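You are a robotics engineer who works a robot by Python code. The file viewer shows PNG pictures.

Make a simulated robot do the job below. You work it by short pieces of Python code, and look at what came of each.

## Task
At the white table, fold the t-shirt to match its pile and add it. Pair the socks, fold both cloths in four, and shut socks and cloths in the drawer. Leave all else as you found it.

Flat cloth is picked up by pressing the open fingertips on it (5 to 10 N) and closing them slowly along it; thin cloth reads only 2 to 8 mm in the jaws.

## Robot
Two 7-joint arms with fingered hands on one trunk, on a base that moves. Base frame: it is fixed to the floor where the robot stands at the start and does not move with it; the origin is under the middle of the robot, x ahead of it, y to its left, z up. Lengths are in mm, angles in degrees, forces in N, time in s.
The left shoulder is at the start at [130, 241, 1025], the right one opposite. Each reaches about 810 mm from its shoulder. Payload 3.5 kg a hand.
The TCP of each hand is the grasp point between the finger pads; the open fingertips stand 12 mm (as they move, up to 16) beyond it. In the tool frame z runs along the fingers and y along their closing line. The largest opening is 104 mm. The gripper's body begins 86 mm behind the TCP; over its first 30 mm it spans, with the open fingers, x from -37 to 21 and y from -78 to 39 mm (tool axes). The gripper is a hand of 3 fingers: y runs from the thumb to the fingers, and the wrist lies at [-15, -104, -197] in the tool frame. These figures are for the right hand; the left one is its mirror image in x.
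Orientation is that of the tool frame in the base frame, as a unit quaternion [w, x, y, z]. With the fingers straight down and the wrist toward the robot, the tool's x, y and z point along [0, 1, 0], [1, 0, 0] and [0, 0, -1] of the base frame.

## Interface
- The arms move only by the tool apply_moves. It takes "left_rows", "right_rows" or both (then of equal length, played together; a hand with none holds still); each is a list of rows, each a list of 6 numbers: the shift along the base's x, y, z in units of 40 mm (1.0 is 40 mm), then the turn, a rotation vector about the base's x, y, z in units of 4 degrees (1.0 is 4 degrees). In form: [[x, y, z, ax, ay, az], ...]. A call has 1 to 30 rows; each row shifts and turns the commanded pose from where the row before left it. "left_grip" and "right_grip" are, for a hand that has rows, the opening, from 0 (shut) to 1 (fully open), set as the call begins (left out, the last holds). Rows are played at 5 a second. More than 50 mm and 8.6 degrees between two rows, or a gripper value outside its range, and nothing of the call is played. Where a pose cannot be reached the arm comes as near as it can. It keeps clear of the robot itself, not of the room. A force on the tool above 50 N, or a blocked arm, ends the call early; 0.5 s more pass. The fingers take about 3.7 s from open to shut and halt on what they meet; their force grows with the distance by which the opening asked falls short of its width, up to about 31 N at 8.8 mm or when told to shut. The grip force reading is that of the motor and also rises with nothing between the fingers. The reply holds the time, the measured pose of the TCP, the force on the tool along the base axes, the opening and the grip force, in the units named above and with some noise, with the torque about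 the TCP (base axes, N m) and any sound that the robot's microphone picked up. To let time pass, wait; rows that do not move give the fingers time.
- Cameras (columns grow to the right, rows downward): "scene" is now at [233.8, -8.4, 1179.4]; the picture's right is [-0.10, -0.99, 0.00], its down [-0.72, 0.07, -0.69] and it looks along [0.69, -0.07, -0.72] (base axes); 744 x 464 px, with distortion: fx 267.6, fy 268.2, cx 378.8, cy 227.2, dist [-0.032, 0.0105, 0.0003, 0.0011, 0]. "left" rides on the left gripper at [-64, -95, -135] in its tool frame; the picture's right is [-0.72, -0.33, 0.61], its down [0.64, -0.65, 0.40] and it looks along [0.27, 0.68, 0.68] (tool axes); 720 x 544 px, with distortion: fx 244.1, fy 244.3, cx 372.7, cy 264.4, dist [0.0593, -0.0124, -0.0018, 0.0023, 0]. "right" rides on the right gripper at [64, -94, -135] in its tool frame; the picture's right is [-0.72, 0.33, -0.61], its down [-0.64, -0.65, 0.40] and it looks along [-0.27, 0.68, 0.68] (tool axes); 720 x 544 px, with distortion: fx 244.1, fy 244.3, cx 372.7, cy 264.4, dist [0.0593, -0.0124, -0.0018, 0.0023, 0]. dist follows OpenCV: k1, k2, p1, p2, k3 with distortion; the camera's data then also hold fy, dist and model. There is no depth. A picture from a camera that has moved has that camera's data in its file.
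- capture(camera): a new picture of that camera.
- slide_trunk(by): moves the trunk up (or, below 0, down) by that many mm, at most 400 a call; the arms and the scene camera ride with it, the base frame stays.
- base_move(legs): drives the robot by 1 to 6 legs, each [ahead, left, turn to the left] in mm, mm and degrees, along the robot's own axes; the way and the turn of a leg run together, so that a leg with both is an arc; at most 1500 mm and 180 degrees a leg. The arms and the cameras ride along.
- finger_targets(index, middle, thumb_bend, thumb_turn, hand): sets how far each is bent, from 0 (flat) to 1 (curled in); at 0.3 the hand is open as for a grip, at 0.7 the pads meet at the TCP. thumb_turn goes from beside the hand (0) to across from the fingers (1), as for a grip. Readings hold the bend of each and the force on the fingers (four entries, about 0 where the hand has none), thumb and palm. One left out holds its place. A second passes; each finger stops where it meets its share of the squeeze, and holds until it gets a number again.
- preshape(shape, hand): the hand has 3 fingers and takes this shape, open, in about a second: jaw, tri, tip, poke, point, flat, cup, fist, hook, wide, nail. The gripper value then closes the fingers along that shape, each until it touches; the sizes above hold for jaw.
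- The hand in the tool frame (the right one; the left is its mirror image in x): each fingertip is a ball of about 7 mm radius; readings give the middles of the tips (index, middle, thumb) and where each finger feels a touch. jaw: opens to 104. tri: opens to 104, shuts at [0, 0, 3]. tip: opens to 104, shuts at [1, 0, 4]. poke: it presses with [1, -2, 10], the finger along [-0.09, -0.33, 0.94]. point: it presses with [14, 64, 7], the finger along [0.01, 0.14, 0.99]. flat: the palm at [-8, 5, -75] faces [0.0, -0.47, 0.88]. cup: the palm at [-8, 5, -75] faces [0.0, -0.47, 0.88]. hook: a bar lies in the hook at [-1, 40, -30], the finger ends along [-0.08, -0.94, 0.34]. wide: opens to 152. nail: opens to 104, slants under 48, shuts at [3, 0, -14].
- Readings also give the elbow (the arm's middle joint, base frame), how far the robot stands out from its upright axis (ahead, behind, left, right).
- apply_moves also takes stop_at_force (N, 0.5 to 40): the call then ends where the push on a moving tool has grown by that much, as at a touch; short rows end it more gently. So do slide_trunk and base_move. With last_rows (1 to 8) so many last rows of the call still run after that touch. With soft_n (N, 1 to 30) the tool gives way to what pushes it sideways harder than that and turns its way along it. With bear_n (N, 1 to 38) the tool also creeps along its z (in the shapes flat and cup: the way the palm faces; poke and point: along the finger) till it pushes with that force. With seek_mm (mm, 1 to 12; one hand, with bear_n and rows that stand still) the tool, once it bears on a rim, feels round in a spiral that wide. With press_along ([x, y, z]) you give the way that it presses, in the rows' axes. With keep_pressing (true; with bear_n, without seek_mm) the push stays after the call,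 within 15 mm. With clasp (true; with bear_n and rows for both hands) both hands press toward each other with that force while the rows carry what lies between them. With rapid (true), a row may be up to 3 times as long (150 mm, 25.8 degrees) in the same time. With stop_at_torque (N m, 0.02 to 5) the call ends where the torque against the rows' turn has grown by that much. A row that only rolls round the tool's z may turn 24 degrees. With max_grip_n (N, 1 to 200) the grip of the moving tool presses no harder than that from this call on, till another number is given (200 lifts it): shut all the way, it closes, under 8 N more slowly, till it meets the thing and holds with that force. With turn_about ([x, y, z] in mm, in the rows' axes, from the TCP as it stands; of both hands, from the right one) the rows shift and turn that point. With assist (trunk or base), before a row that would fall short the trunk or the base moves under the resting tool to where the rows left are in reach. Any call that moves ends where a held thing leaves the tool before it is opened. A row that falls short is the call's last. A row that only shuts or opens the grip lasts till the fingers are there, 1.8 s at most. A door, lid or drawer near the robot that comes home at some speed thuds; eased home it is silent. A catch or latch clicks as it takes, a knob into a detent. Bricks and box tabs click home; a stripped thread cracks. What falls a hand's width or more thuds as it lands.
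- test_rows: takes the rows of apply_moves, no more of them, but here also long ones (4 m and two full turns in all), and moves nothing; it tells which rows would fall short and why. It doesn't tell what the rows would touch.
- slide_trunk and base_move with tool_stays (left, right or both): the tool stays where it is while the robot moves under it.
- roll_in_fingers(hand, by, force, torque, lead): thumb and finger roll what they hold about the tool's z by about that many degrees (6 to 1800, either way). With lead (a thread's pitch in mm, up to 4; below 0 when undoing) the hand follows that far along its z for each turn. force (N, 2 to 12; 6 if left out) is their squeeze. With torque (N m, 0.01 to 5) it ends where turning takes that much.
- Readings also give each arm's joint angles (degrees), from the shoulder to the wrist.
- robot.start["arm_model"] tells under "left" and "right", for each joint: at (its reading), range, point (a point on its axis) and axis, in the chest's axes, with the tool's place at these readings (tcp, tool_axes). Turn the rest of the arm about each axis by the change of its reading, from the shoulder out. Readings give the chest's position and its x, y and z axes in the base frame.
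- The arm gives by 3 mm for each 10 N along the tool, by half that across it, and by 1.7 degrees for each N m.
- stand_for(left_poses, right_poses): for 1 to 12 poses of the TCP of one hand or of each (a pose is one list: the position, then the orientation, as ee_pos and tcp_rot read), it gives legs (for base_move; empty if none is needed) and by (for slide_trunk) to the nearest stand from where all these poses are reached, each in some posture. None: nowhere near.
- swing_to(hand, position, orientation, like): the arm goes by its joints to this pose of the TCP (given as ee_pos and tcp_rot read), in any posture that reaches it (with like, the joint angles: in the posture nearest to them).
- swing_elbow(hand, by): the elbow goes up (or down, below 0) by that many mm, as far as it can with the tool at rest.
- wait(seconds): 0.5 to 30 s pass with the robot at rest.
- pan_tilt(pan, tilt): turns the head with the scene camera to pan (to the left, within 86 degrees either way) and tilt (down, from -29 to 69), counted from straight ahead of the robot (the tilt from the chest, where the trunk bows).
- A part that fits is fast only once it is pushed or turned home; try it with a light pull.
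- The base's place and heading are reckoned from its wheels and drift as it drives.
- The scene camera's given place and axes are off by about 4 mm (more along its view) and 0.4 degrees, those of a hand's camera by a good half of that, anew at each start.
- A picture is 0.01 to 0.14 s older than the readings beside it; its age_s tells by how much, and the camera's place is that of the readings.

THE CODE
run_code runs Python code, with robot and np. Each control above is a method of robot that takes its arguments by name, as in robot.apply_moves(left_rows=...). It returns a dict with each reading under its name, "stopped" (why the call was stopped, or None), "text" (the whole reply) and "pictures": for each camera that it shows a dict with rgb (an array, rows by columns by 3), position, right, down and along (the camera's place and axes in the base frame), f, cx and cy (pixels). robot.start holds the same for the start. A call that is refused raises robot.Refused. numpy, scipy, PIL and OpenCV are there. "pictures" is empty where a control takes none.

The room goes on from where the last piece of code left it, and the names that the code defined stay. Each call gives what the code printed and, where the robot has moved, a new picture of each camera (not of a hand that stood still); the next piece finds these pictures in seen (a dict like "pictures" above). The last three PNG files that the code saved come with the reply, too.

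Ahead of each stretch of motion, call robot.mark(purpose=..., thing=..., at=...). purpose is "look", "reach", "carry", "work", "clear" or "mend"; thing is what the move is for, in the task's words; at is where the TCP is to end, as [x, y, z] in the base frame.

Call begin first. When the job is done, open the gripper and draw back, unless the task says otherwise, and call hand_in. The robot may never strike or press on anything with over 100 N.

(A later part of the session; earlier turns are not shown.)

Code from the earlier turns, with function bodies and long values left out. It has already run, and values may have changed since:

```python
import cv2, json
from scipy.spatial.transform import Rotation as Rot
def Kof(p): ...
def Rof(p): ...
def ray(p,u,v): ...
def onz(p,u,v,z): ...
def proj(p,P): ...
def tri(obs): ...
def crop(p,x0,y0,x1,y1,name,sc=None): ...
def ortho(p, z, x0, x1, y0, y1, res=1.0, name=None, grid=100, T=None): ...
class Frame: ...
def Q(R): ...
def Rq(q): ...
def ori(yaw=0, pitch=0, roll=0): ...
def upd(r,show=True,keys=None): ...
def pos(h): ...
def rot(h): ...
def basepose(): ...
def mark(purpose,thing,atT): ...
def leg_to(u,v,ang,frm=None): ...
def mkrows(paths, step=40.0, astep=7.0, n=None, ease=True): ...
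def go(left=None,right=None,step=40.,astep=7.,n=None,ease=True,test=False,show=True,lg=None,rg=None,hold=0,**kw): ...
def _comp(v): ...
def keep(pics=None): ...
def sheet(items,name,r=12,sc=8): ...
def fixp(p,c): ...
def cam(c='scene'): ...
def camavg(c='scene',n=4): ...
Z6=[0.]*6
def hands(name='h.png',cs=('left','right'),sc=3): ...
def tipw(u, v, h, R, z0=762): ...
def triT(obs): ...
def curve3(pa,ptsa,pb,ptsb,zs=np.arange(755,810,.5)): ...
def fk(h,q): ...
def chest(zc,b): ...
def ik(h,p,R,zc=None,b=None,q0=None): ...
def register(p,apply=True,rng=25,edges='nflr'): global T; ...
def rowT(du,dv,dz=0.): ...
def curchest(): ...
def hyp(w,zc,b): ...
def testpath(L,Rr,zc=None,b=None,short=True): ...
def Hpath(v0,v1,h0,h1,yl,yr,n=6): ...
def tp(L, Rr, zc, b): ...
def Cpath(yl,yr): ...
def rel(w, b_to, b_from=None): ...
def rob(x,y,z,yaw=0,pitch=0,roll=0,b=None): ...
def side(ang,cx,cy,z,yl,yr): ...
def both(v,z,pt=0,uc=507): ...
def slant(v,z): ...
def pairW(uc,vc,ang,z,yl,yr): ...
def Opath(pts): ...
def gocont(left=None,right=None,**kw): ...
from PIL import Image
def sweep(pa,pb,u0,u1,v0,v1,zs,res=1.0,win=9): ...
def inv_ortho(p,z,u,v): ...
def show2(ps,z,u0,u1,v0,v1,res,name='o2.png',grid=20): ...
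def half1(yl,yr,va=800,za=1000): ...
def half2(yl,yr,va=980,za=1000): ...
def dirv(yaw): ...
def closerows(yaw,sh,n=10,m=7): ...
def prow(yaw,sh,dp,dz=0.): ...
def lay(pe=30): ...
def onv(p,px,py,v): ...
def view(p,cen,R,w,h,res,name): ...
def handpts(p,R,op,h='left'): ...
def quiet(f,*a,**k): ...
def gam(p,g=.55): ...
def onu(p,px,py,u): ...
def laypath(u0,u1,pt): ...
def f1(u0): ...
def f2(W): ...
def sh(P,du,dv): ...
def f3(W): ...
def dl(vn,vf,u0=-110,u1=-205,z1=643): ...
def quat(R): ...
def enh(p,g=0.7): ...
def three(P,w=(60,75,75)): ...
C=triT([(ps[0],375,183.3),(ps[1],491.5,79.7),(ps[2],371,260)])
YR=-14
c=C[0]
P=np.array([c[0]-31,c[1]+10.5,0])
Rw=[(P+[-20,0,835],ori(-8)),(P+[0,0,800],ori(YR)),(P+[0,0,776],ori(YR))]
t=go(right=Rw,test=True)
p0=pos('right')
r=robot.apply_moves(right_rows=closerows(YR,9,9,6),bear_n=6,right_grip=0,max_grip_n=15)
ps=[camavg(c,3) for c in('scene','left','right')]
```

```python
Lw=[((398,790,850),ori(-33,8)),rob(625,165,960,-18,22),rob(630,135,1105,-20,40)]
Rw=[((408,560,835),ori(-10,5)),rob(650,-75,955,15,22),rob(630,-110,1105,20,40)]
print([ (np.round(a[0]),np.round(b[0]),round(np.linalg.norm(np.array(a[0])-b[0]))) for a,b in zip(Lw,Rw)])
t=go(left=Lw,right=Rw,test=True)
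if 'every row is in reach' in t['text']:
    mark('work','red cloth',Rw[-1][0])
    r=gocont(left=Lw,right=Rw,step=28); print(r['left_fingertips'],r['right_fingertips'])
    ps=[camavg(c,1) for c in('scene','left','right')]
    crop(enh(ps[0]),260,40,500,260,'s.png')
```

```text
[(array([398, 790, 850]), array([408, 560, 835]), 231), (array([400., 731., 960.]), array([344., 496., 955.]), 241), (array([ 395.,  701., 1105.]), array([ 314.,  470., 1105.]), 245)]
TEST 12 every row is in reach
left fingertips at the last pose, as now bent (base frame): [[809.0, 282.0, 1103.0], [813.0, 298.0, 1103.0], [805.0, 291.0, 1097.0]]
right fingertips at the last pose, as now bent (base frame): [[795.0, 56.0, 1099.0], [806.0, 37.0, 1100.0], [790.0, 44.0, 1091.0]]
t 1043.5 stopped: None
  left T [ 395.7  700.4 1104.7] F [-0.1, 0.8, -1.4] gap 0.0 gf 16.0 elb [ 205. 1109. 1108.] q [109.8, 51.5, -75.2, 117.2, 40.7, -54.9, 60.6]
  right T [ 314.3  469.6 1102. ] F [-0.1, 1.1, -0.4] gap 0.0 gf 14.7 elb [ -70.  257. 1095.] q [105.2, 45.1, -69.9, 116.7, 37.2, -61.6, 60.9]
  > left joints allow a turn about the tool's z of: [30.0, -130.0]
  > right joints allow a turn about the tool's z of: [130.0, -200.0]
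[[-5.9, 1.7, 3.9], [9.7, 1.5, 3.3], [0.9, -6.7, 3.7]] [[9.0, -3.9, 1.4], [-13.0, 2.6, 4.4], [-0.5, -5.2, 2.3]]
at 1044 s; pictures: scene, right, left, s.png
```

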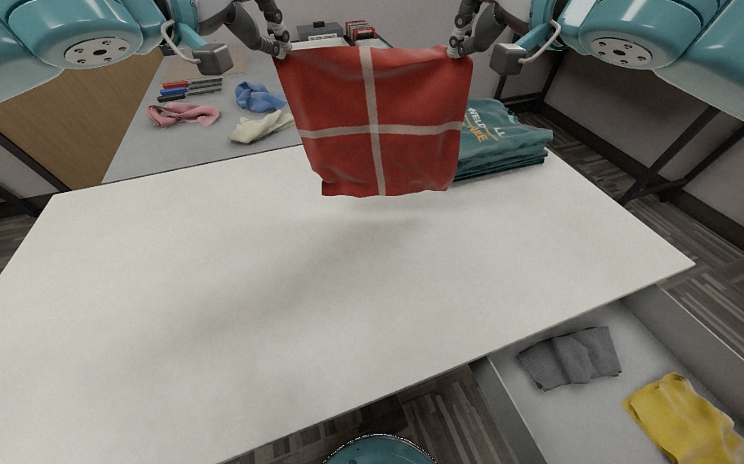

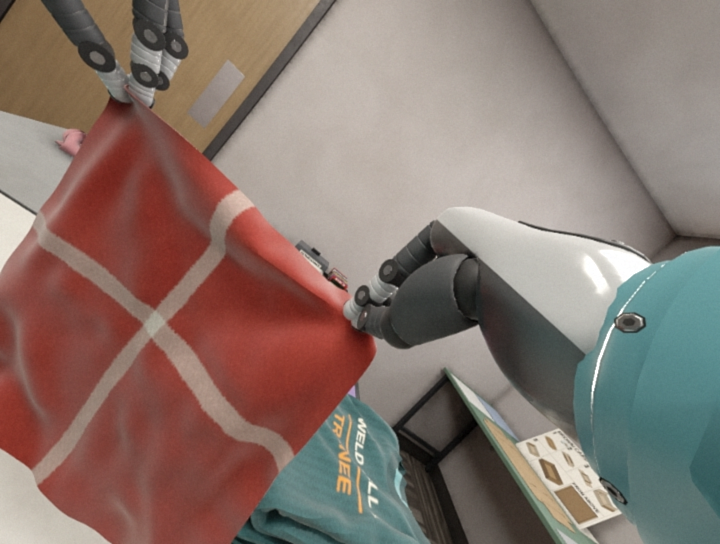

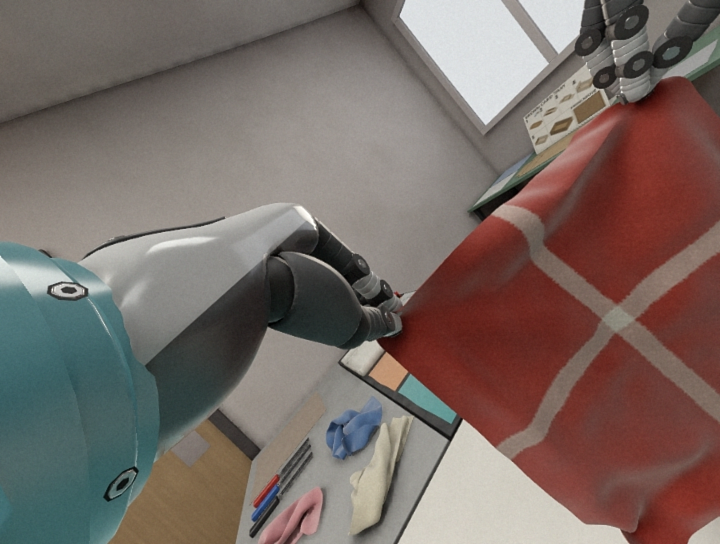

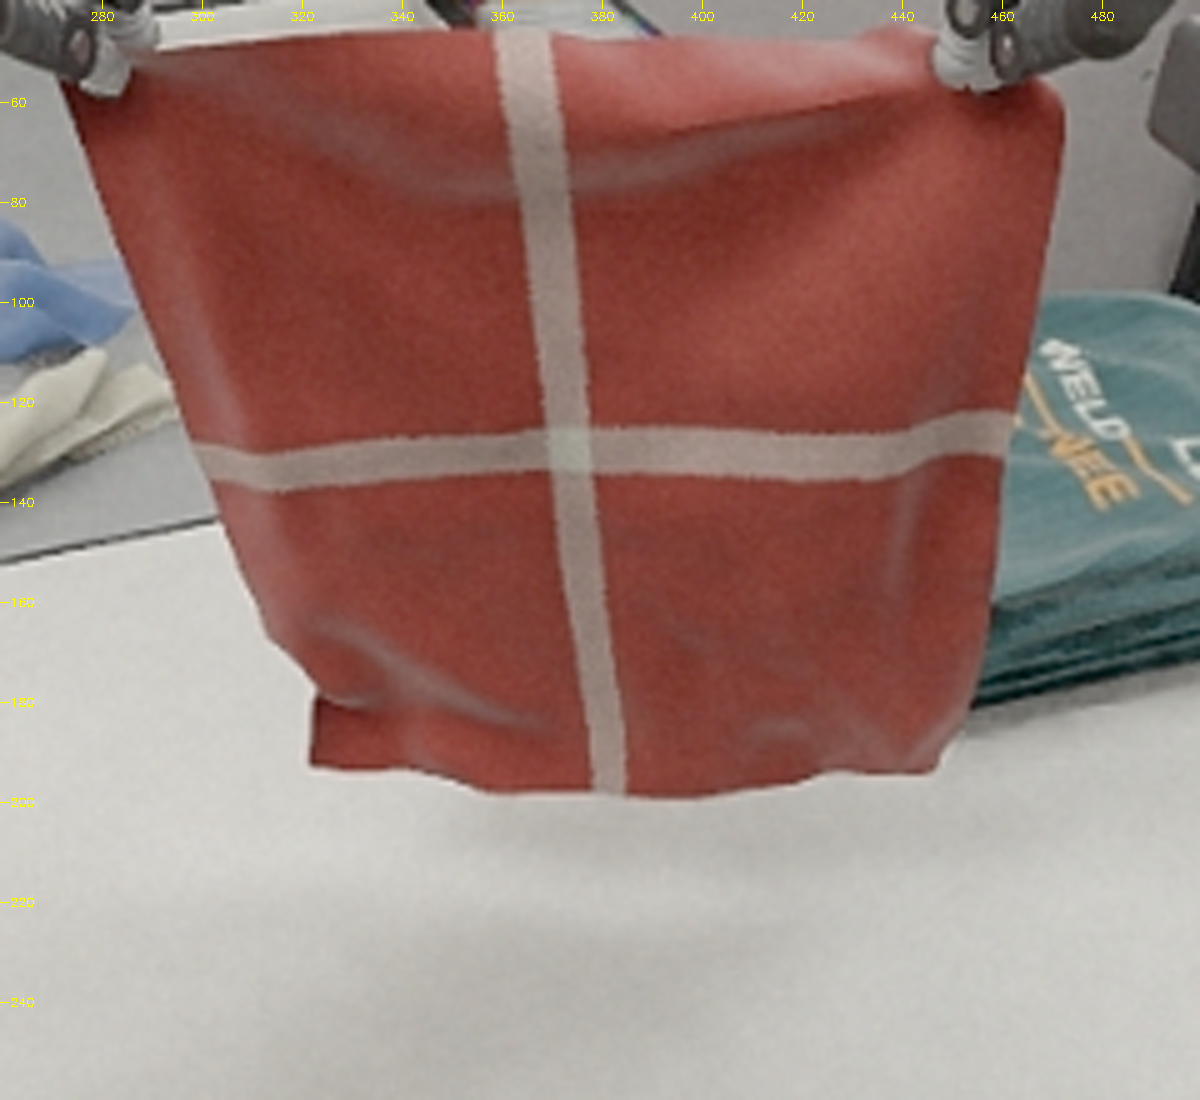

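```python
ps=[camavg(c,3) for c in('scene','left','right')]
def toRob(P,b=None):
    b=basepose() if b is None else b
    return Rot.from_euler('z',-b[2],degrees=True).apply(np.array(P,float)-[b[0],b[1],0]).round(1)
Image.fromarray(np.hstack([cv2.resize(enh(ps[1])['rgb'][50:544,360:720],None,fx=2,fy=2,interpolation=cv2.INTER_CUBIC),cv2.resize(ps[2]['rgb'][50:544,0:400],None,fx=2,fy=2,interpolation=cv2.INTER_CUBIC)])).save('h.png')
crop(enh(ps[0]),260,30,500,220,'s.png')
for nme,o in dict(c=[(ps[0],373,129),(ps[1],617,320),(ps[2],153,326)],l=[(ps[0],299.5,131.5),(ps[1],503,452),(ps[2],37,222)],r=[(ps[0],461,126),(ps[2],287,462)],b=[(ps[0],381.5,198),(ps[2],36,475)],t=[(ps[0],364,46),(ps[1],499,209),(ps[2],245,197)]).items():
    X,e=triT(o); print(nme,toRob(X),e)
```

```text
c [638.2   6.  971.7] [1.2, 1.8, 1.3]
l [640.2 140.  963.7] [3.0, 3.1, 1.2]
r [ 628.2 -144.1  984.7] [0.5, 0.5]
b [636.1  -7.  807.8] [3.1, 3.1]
t [ 638.2   17.4 1100.1] [1.1, 1.9, 0.8]
at 1046 s; pictures: h.png, s.png
```

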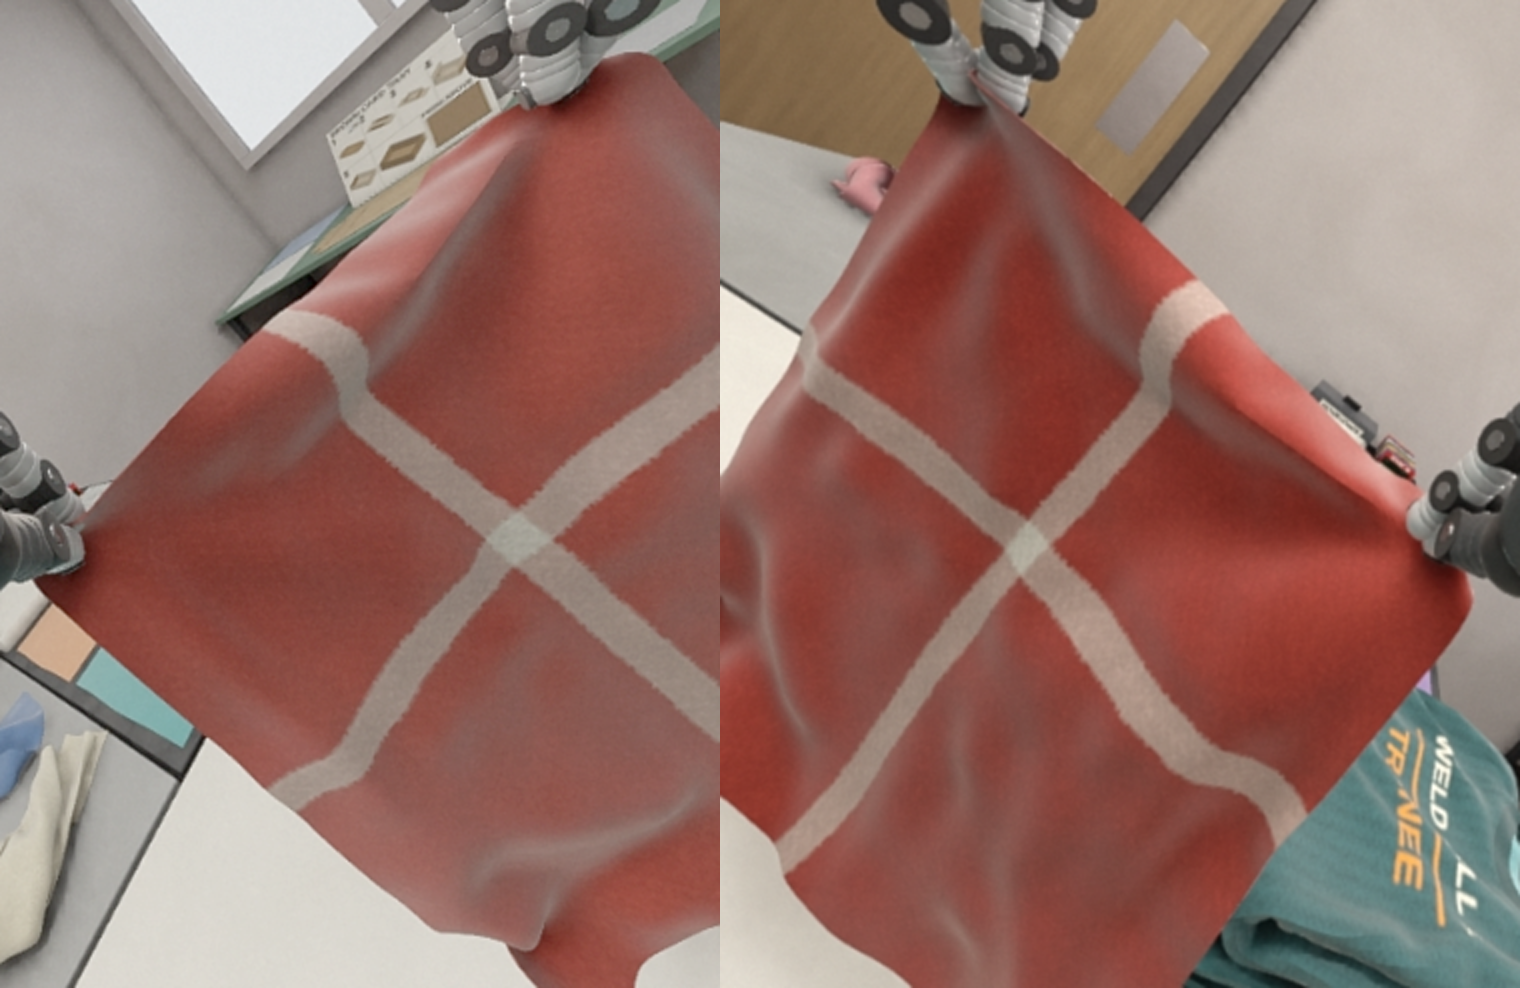

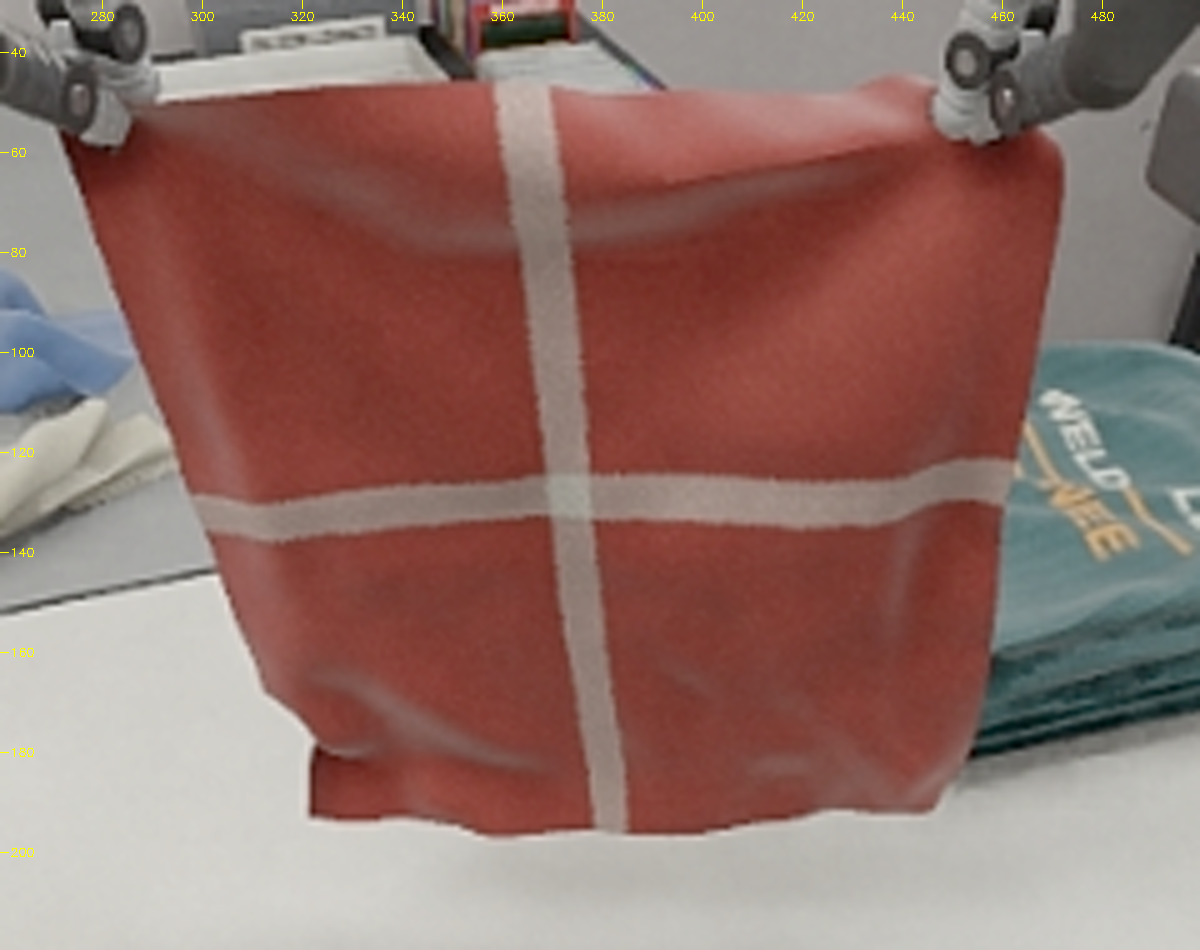

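```python
def layback(x0,yc,yawE=30,pE=0):
    W=[(x0,1068,38,.0),(x0-18,1035,34,.1),(x0-65,982,26,.3),(x0-125,922,17,.5),(x0-193,858,8,.75),(x0-252,808,2,.95),(x0-290,784,0,1)]
    Lw=[rob(x,yc+126,z,-20-(yawE-20)*s,p+pE*s) for x,z,p,s in W]; Rw=[rob(x,yc-124,z,20+(yawE-20)*s,p+pE*s) for x,z,p,s in W]
    return Lw,Rw
for x0,yE in((650,20),(650,40),(680,20),(680,35)):
    Lw,Rw=layback(x0,35,yE); print(x0,yE); t=go(left=Lw,right=Rw,step=28,test=True)
```

```text
650 20
TEST 20 left hand would fall short: row 15, 16, 17, 18, 19, 20 (row 15: joint 4 at its end (1 is at the shoulder); short by 11.0 mm and 1.0 degrees; the last pose is in reach with the trunk moved by 100.0 mm; with assist the robot looks for a place from which the rows are in reach)
right hand would fall short: row 18, 19, 20 (row 18: joint 4 at its end (1 is at the shoulder); short by 25.0 mm and 1.0 degrees; the last pose is in reach with the trunk moved by 50.0 mm; with assist the robot looks for a place from which the rows are in reach)
left fingertips at the last pose, as now bent (base frame): [[537.0, 320.0, 781.0], [543.0, 335.0, 782.0], [532.0, 330.0, 781.0]]
right fingertips at the last pose, as now bent (base frame): [[521.0, 84.0, 782.0], [534.0, 66.0, 780.0], [524.0, 74.0, 782.0]]
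650 40
TEST 20 left hand would fall short: row 17, 18, 19, 20 (row 17: joint 4 at its end (1 is at the shoulder); short by 7.0 mm and 0.0 degrees; the last pose is in reach with the trunk moved by 50.0 mm; with assist the robot looks for a place from which the rows are in reach)
right hand would fall short: row 19, 20 (row 19: joint 4 at its end (1 is at the shoulder); short by 22.0 mm and 1.0 degrees; the last pose is in reach with the trunk moved by 50.0 mm; with assist the robot looks for a place from which the rows are in reach)
left fingertips at the last pose, as now bent (base frame): [[535.0, 321.0, 781.0], [546.0, 332.0, 782.0], [533.0, 332.0, 781.0]]
right fingertips at the last pose, as now bent (base frame): [[519.0, 81.0, 782.0], [537.0, 68.0, 780.0], [525.0, 73.0, 782.0]]
680 20
TEST 21 left hand would fall short: row 19, 20, 21 (row 19: joint 4 at its end (1 is at the shoulder); short by 10.0 mm and 0.0 degrees; the last pose is in reach with the trunk moved by 50.0 mm; with assist the robot looks for a place from which the rows are in reach)
left fingertips at the last pose, as now bent (base frame): [[567.0, 319.0, 781.0], [573.0, 334.0, 782.0], [562.0, 329.0, 781.0]]
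right fingertips at the last pose, as now bent (base frame): [[551.0, 83.0, 782.0], [563.0, 65.0, 780.0], [553.0, 73.0, 782.0]]
680 35
TEST 21 left hand would fall short: row 21 (row 21: joint 4 at its end (1 is at the shoulder); short by 13.0 mm and 0.0 degrees; the last pose is in reach with the trunk moved by 50.0 mm; with assist the robot looks for a place from which the rows are in reach)
left fingertips at the last pose, as now bent (base frame): [[566.0, 319.0, 781.0], [575.0, 332.0, 782.0], [563.0, 330.0, 781.0]]
right fingertips at the last pose, as now bent (base frame): [[549.0, 81.0, 782.0], [566.0, 66.0, 780.0], [554.0, 72.0, 782.0]]
at 1046 s; pictures: scene
```

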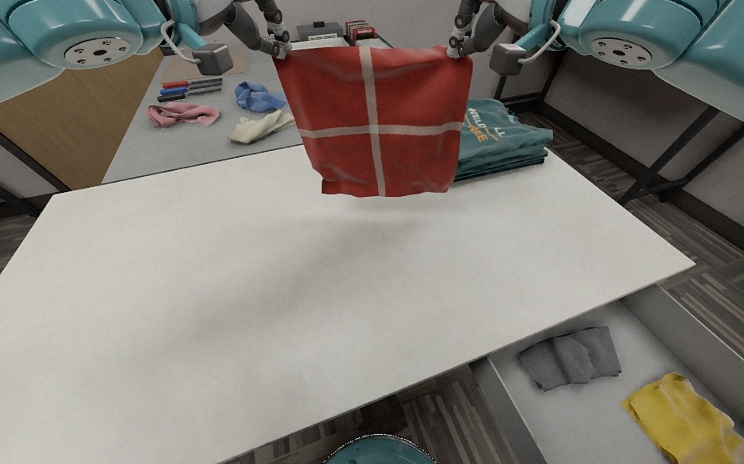

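```python
Lw,Rw=layback(688,35,35,-5); t=go(left=Lw,right=Rw,step=26,test=True)
if 'every row is in reach' in t['text']:
    mark('carry','red cloth',Rw[-1][0])
    r=gocont(left=Lw,right=Rw,step=26); print(r['left_fingertips'],r['right_fingertips'])
    ps=[camavg(c,3) for c in('scene','left','right')]
    show2(ps,763,60,520,420,860,0.85,'o2.png')
```

```text
TEST 23 every row is in reach
left fingertips at the last pose, as now bent (base frame): [[573.0, 319.0, 780.0], [583.0, 332.0, 781.0], [571.0, 330.0, 781.0]]
right fingertips at the last pose, as now bent (base frame): [[557.0, 80.0, 782.0], [574.0, 66.0, 780.0], [562.0, 71.0, 782.0]]
t 1050.6 stopped: None
  left T [184.7 803.1 784.6] F [-0.8, -0.6, -0.4] gap 0.0 gf 16.0 elb [ 171. 1157. 1035.] q [90.0, 62.2, -97.8, 141.9, 44.2, -62.2, 54.3]
  right T [101.  567.1 783.8] F [2.0, 0.1, -0.2] gap 0.0 gf 14.9 elb [-76. 265. 998.] q [84.4, 44.1, -91.9, 138.4, 40.6, -74.3, 63.3]
  > left joints allow a turn about the tool's z of: [230.0, -10.0]
  > right joints allow a turn about the tool's z of: [100.0, -230.0]
[[-5.9, 1.7, 3.9], [9.7, 1.5, 3.3], [0.5, -5.4, 2.9]] [[6.0, -2.0, 1.1], [-12.3, 3.2, 3.6], [-3.0, -0.1, -0.1]]
at 1051 s; pictures: scene, right, left, o2.png
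```

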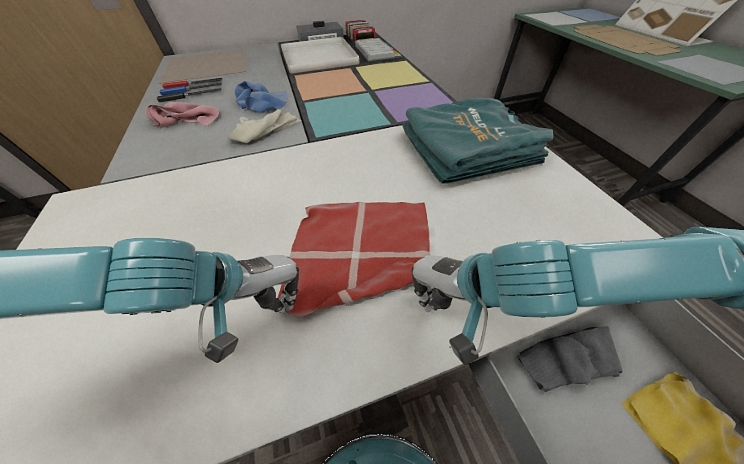

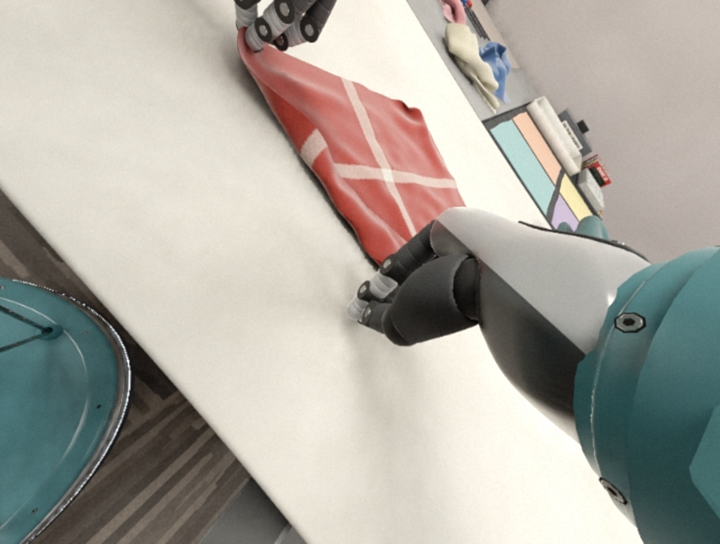

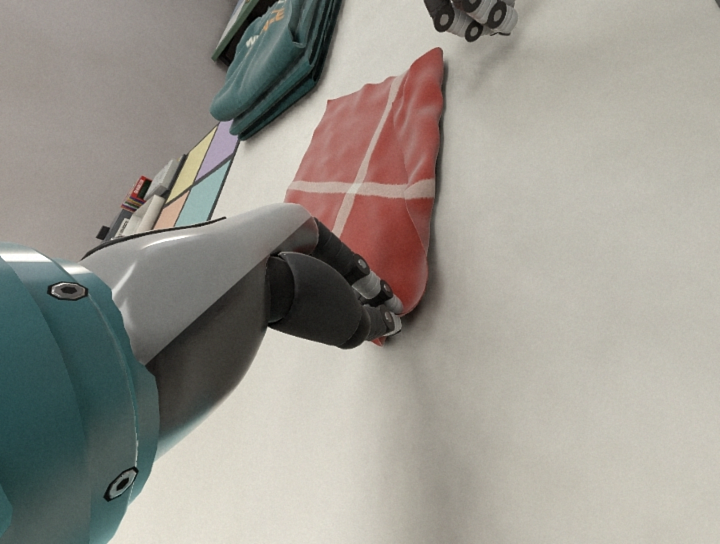

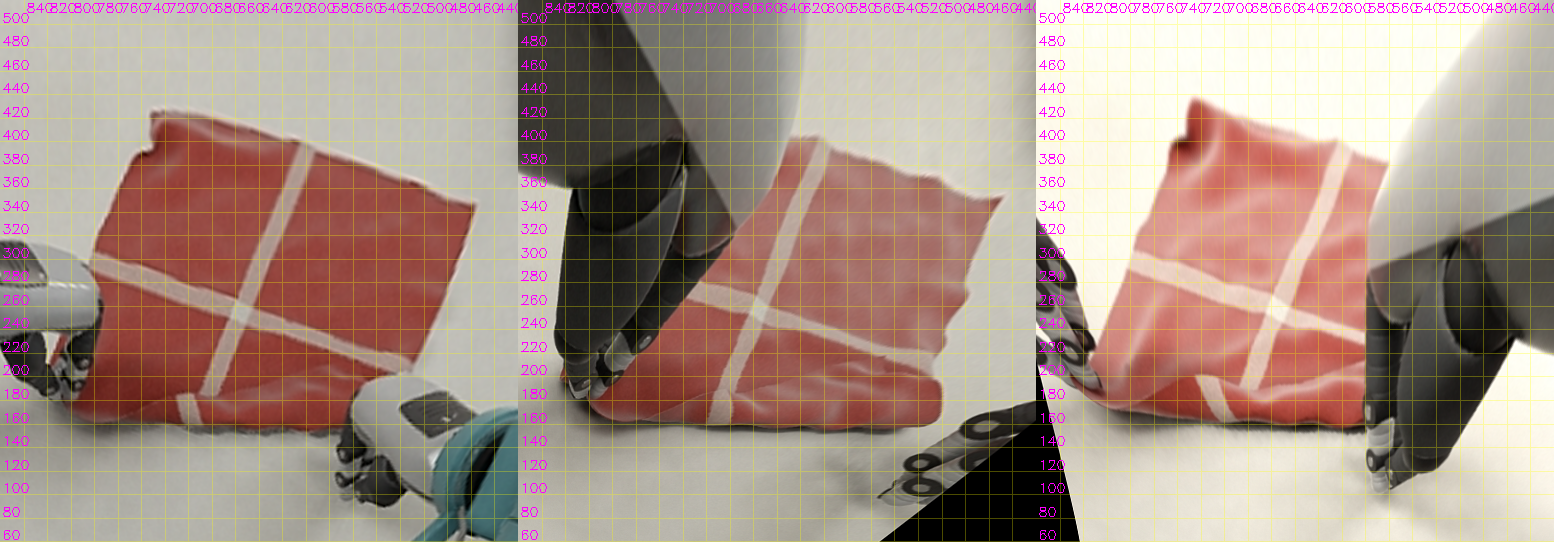

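```python
crop(enh(ps[1],0.75),330,35,460,235,'l.png'); crop(ps[2],225,20,430,280,'r.png'); crop(enh(ps[0],0.8),270,190,460,330,'s.png')
```

```text
at 1051 s; pictures: l.png, r.png, s.png
```

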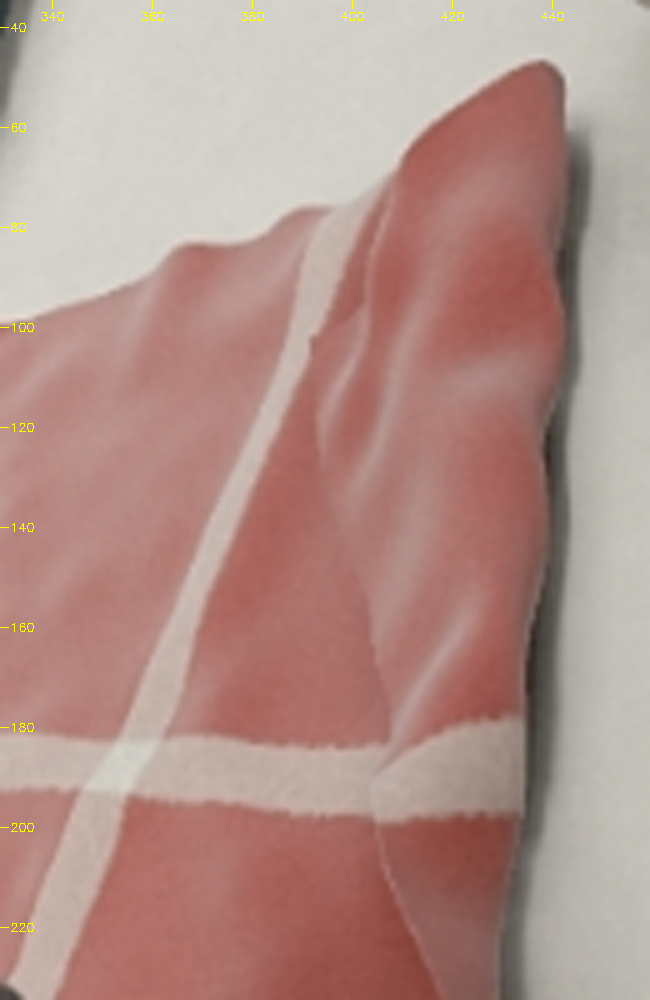

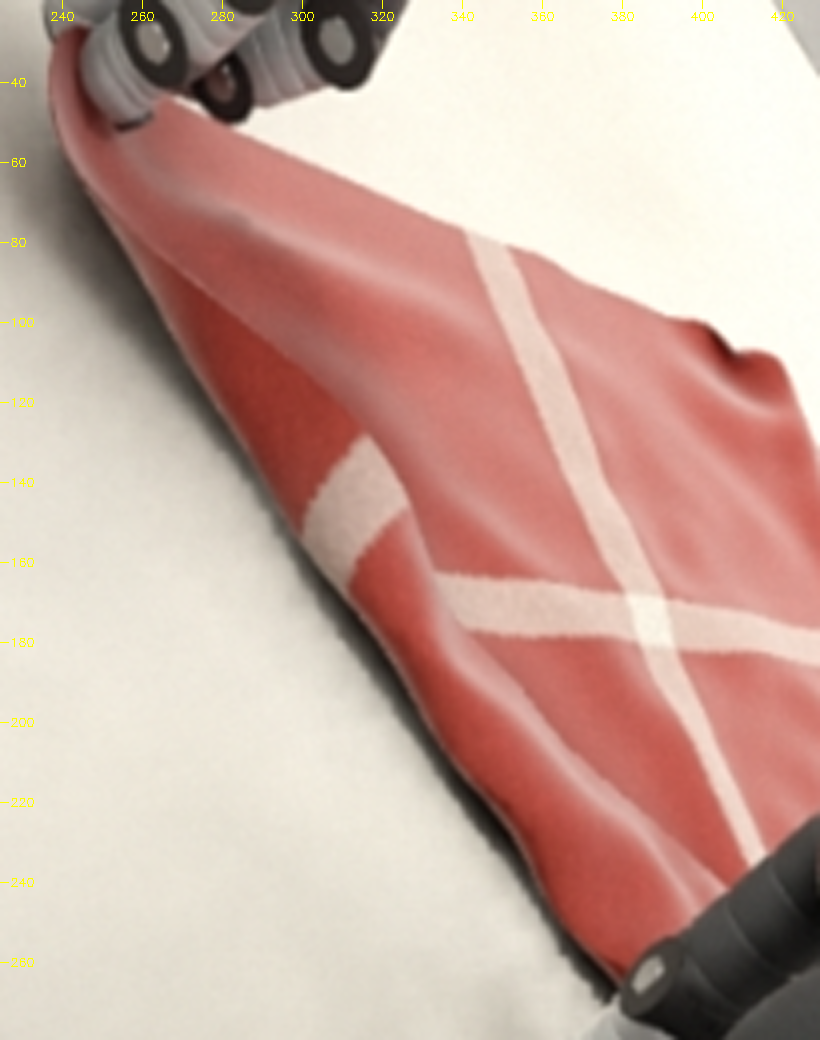

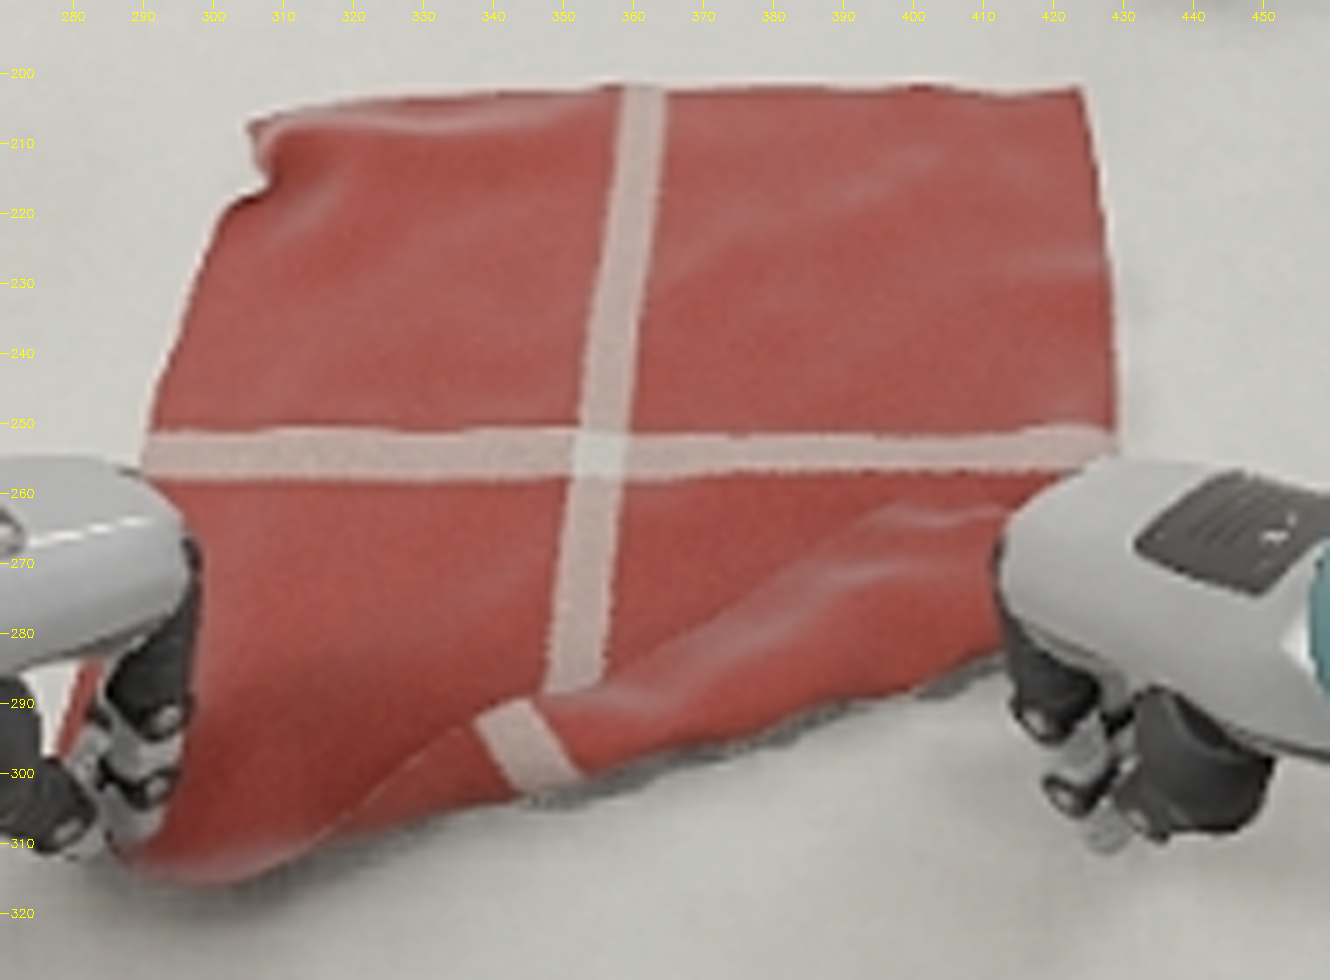

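```python
mark('clear','red cloth',(180,806,790))
pl=pos('left'); Rl=rot('left')
r=go(left=[(pl+[-3,4,-6],Rl)],step=8,show=False)
r=robot.apply_moves(left_rows=[Z6]*3,left_grip=0.2); upd(r,False)
Lw=[(pl+[-12,12,8],Rl),(pl+[0,10,45],ori(-58)),((290,690,825),ori(-75))]
Rw=[((105,560,800),rot('right')),((125,540,825),ori(20)),((185,520,835),ori(35))]
t=go(left=Lw,right=Rw,test=True)
if 'every row is in reach' in t['text']:
    mark('mend','red cloth',Rw[-1][0])
    r=gocont(left=Lw,right=Rw,step=25,lg=0.2,rg=0.0)
    ps=[camavg(c,3) for c in('scene','left','right')]
    show2(ps,765,80,340,480,840,0.7,'o2.png')
    three((190,570,770),(50,90,90))
```

```text
TEST 7 left hand would fall short: row 1, 2 (row 1: joint 4 at its end (1 is at the shoulder); short by 9.0 mm and 0.0 degrees; another posture of the arm reaches the last pose; with assist the robot looks for a place from which the rows are in reach)
left fingertips at the last pose, as now bent (base frame): [[713.0, 230.0, 821.0], [728.0, 238.0, 821.0], [699.0, 264.0, 822.0]]
right fingertips at the last pose, as now bent (base frame): [[654.0, 57.0, 833.0], [671.0, 50.0, 831.0], [662.0, 53.0, 835.0]]
at 1053 s; pictures: scene, left
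```

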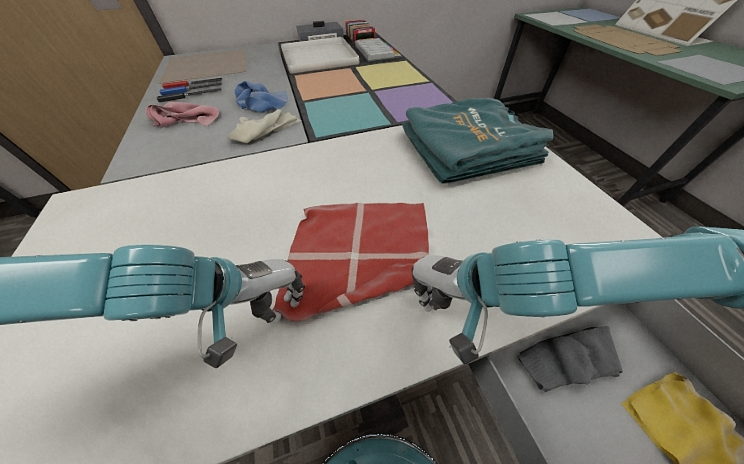

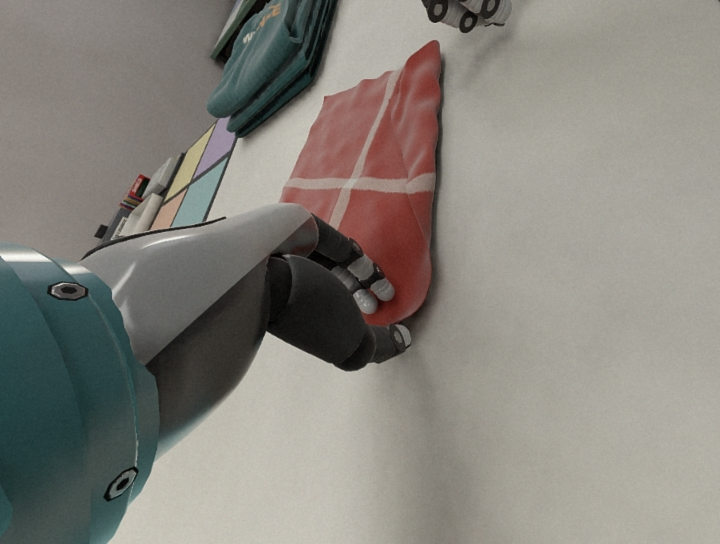

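```python
pl=pos('left')
Lw=[(pl+[3,0,20],Rl),(pl+[25,-12,50],ori(-60)),((290,690,825),ori(-75))]
Rw=[((108,560,800),rot('right')),((128,540,825),ori(20)),((185,520,835),ori(35))]
t=go(left=Lw,right=Rw,test=True)
if 'every row is in reach' in t['text']:
    mark('mend','red cloth',Rw[-1][0])
    r=gocont(left=Lw,right=Rw,step=25,lg=0.2,rg=0.0)
    ps=[camavg(c,3) for c in('scene','left','right')]
    show2(ps,765,80,340,480,840,0.7,'o2.png')
    three((190,570,770),(50,90,90))
    show2(ps,765,80,340,480,840,0.7,'o2.png')
```

```text
TEST 6 every row is in reach
left fingertips at the last pose, as now bent (base frame): [[713.0, 230.0, 821.0], [728.0, 239.0, 821.0], [699.0, 264.0, 822.0]]
right fingertips at the last pose, as now bent (base frame): [[654.0, 57.0, 833.0], [671.0, 50.0, 831.0], [662.0, 53.0, 835.0]]
t 1055.3 stopped: None
  left T [289.9 690.  825. ] F [-1.2, -0.6, -0.8] gap 20.9 gf 0.0 elb [ 223. 1067. 1054.] q [98.7, 43.1, -93.9, 108.1, 75.3, -47.9, 13.8]
  right T [186.2 519.6 835.1] F [2.6, 0.1, -1.0] gap 0.0 gf 14.7 elb [ -87.  250. 1044.] q [94.8, 48.7, -88.1, 119.2, 70.1, -53.5, 20.0]
  > left joints allow a turn about the tool's z of: [170.0, -160.0]
  > right joints allow a turn about the tool's z of: [140.0, -190.0]
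at 1055 s; pictures: scene, right, left, r.png, s.png, o2.png
```

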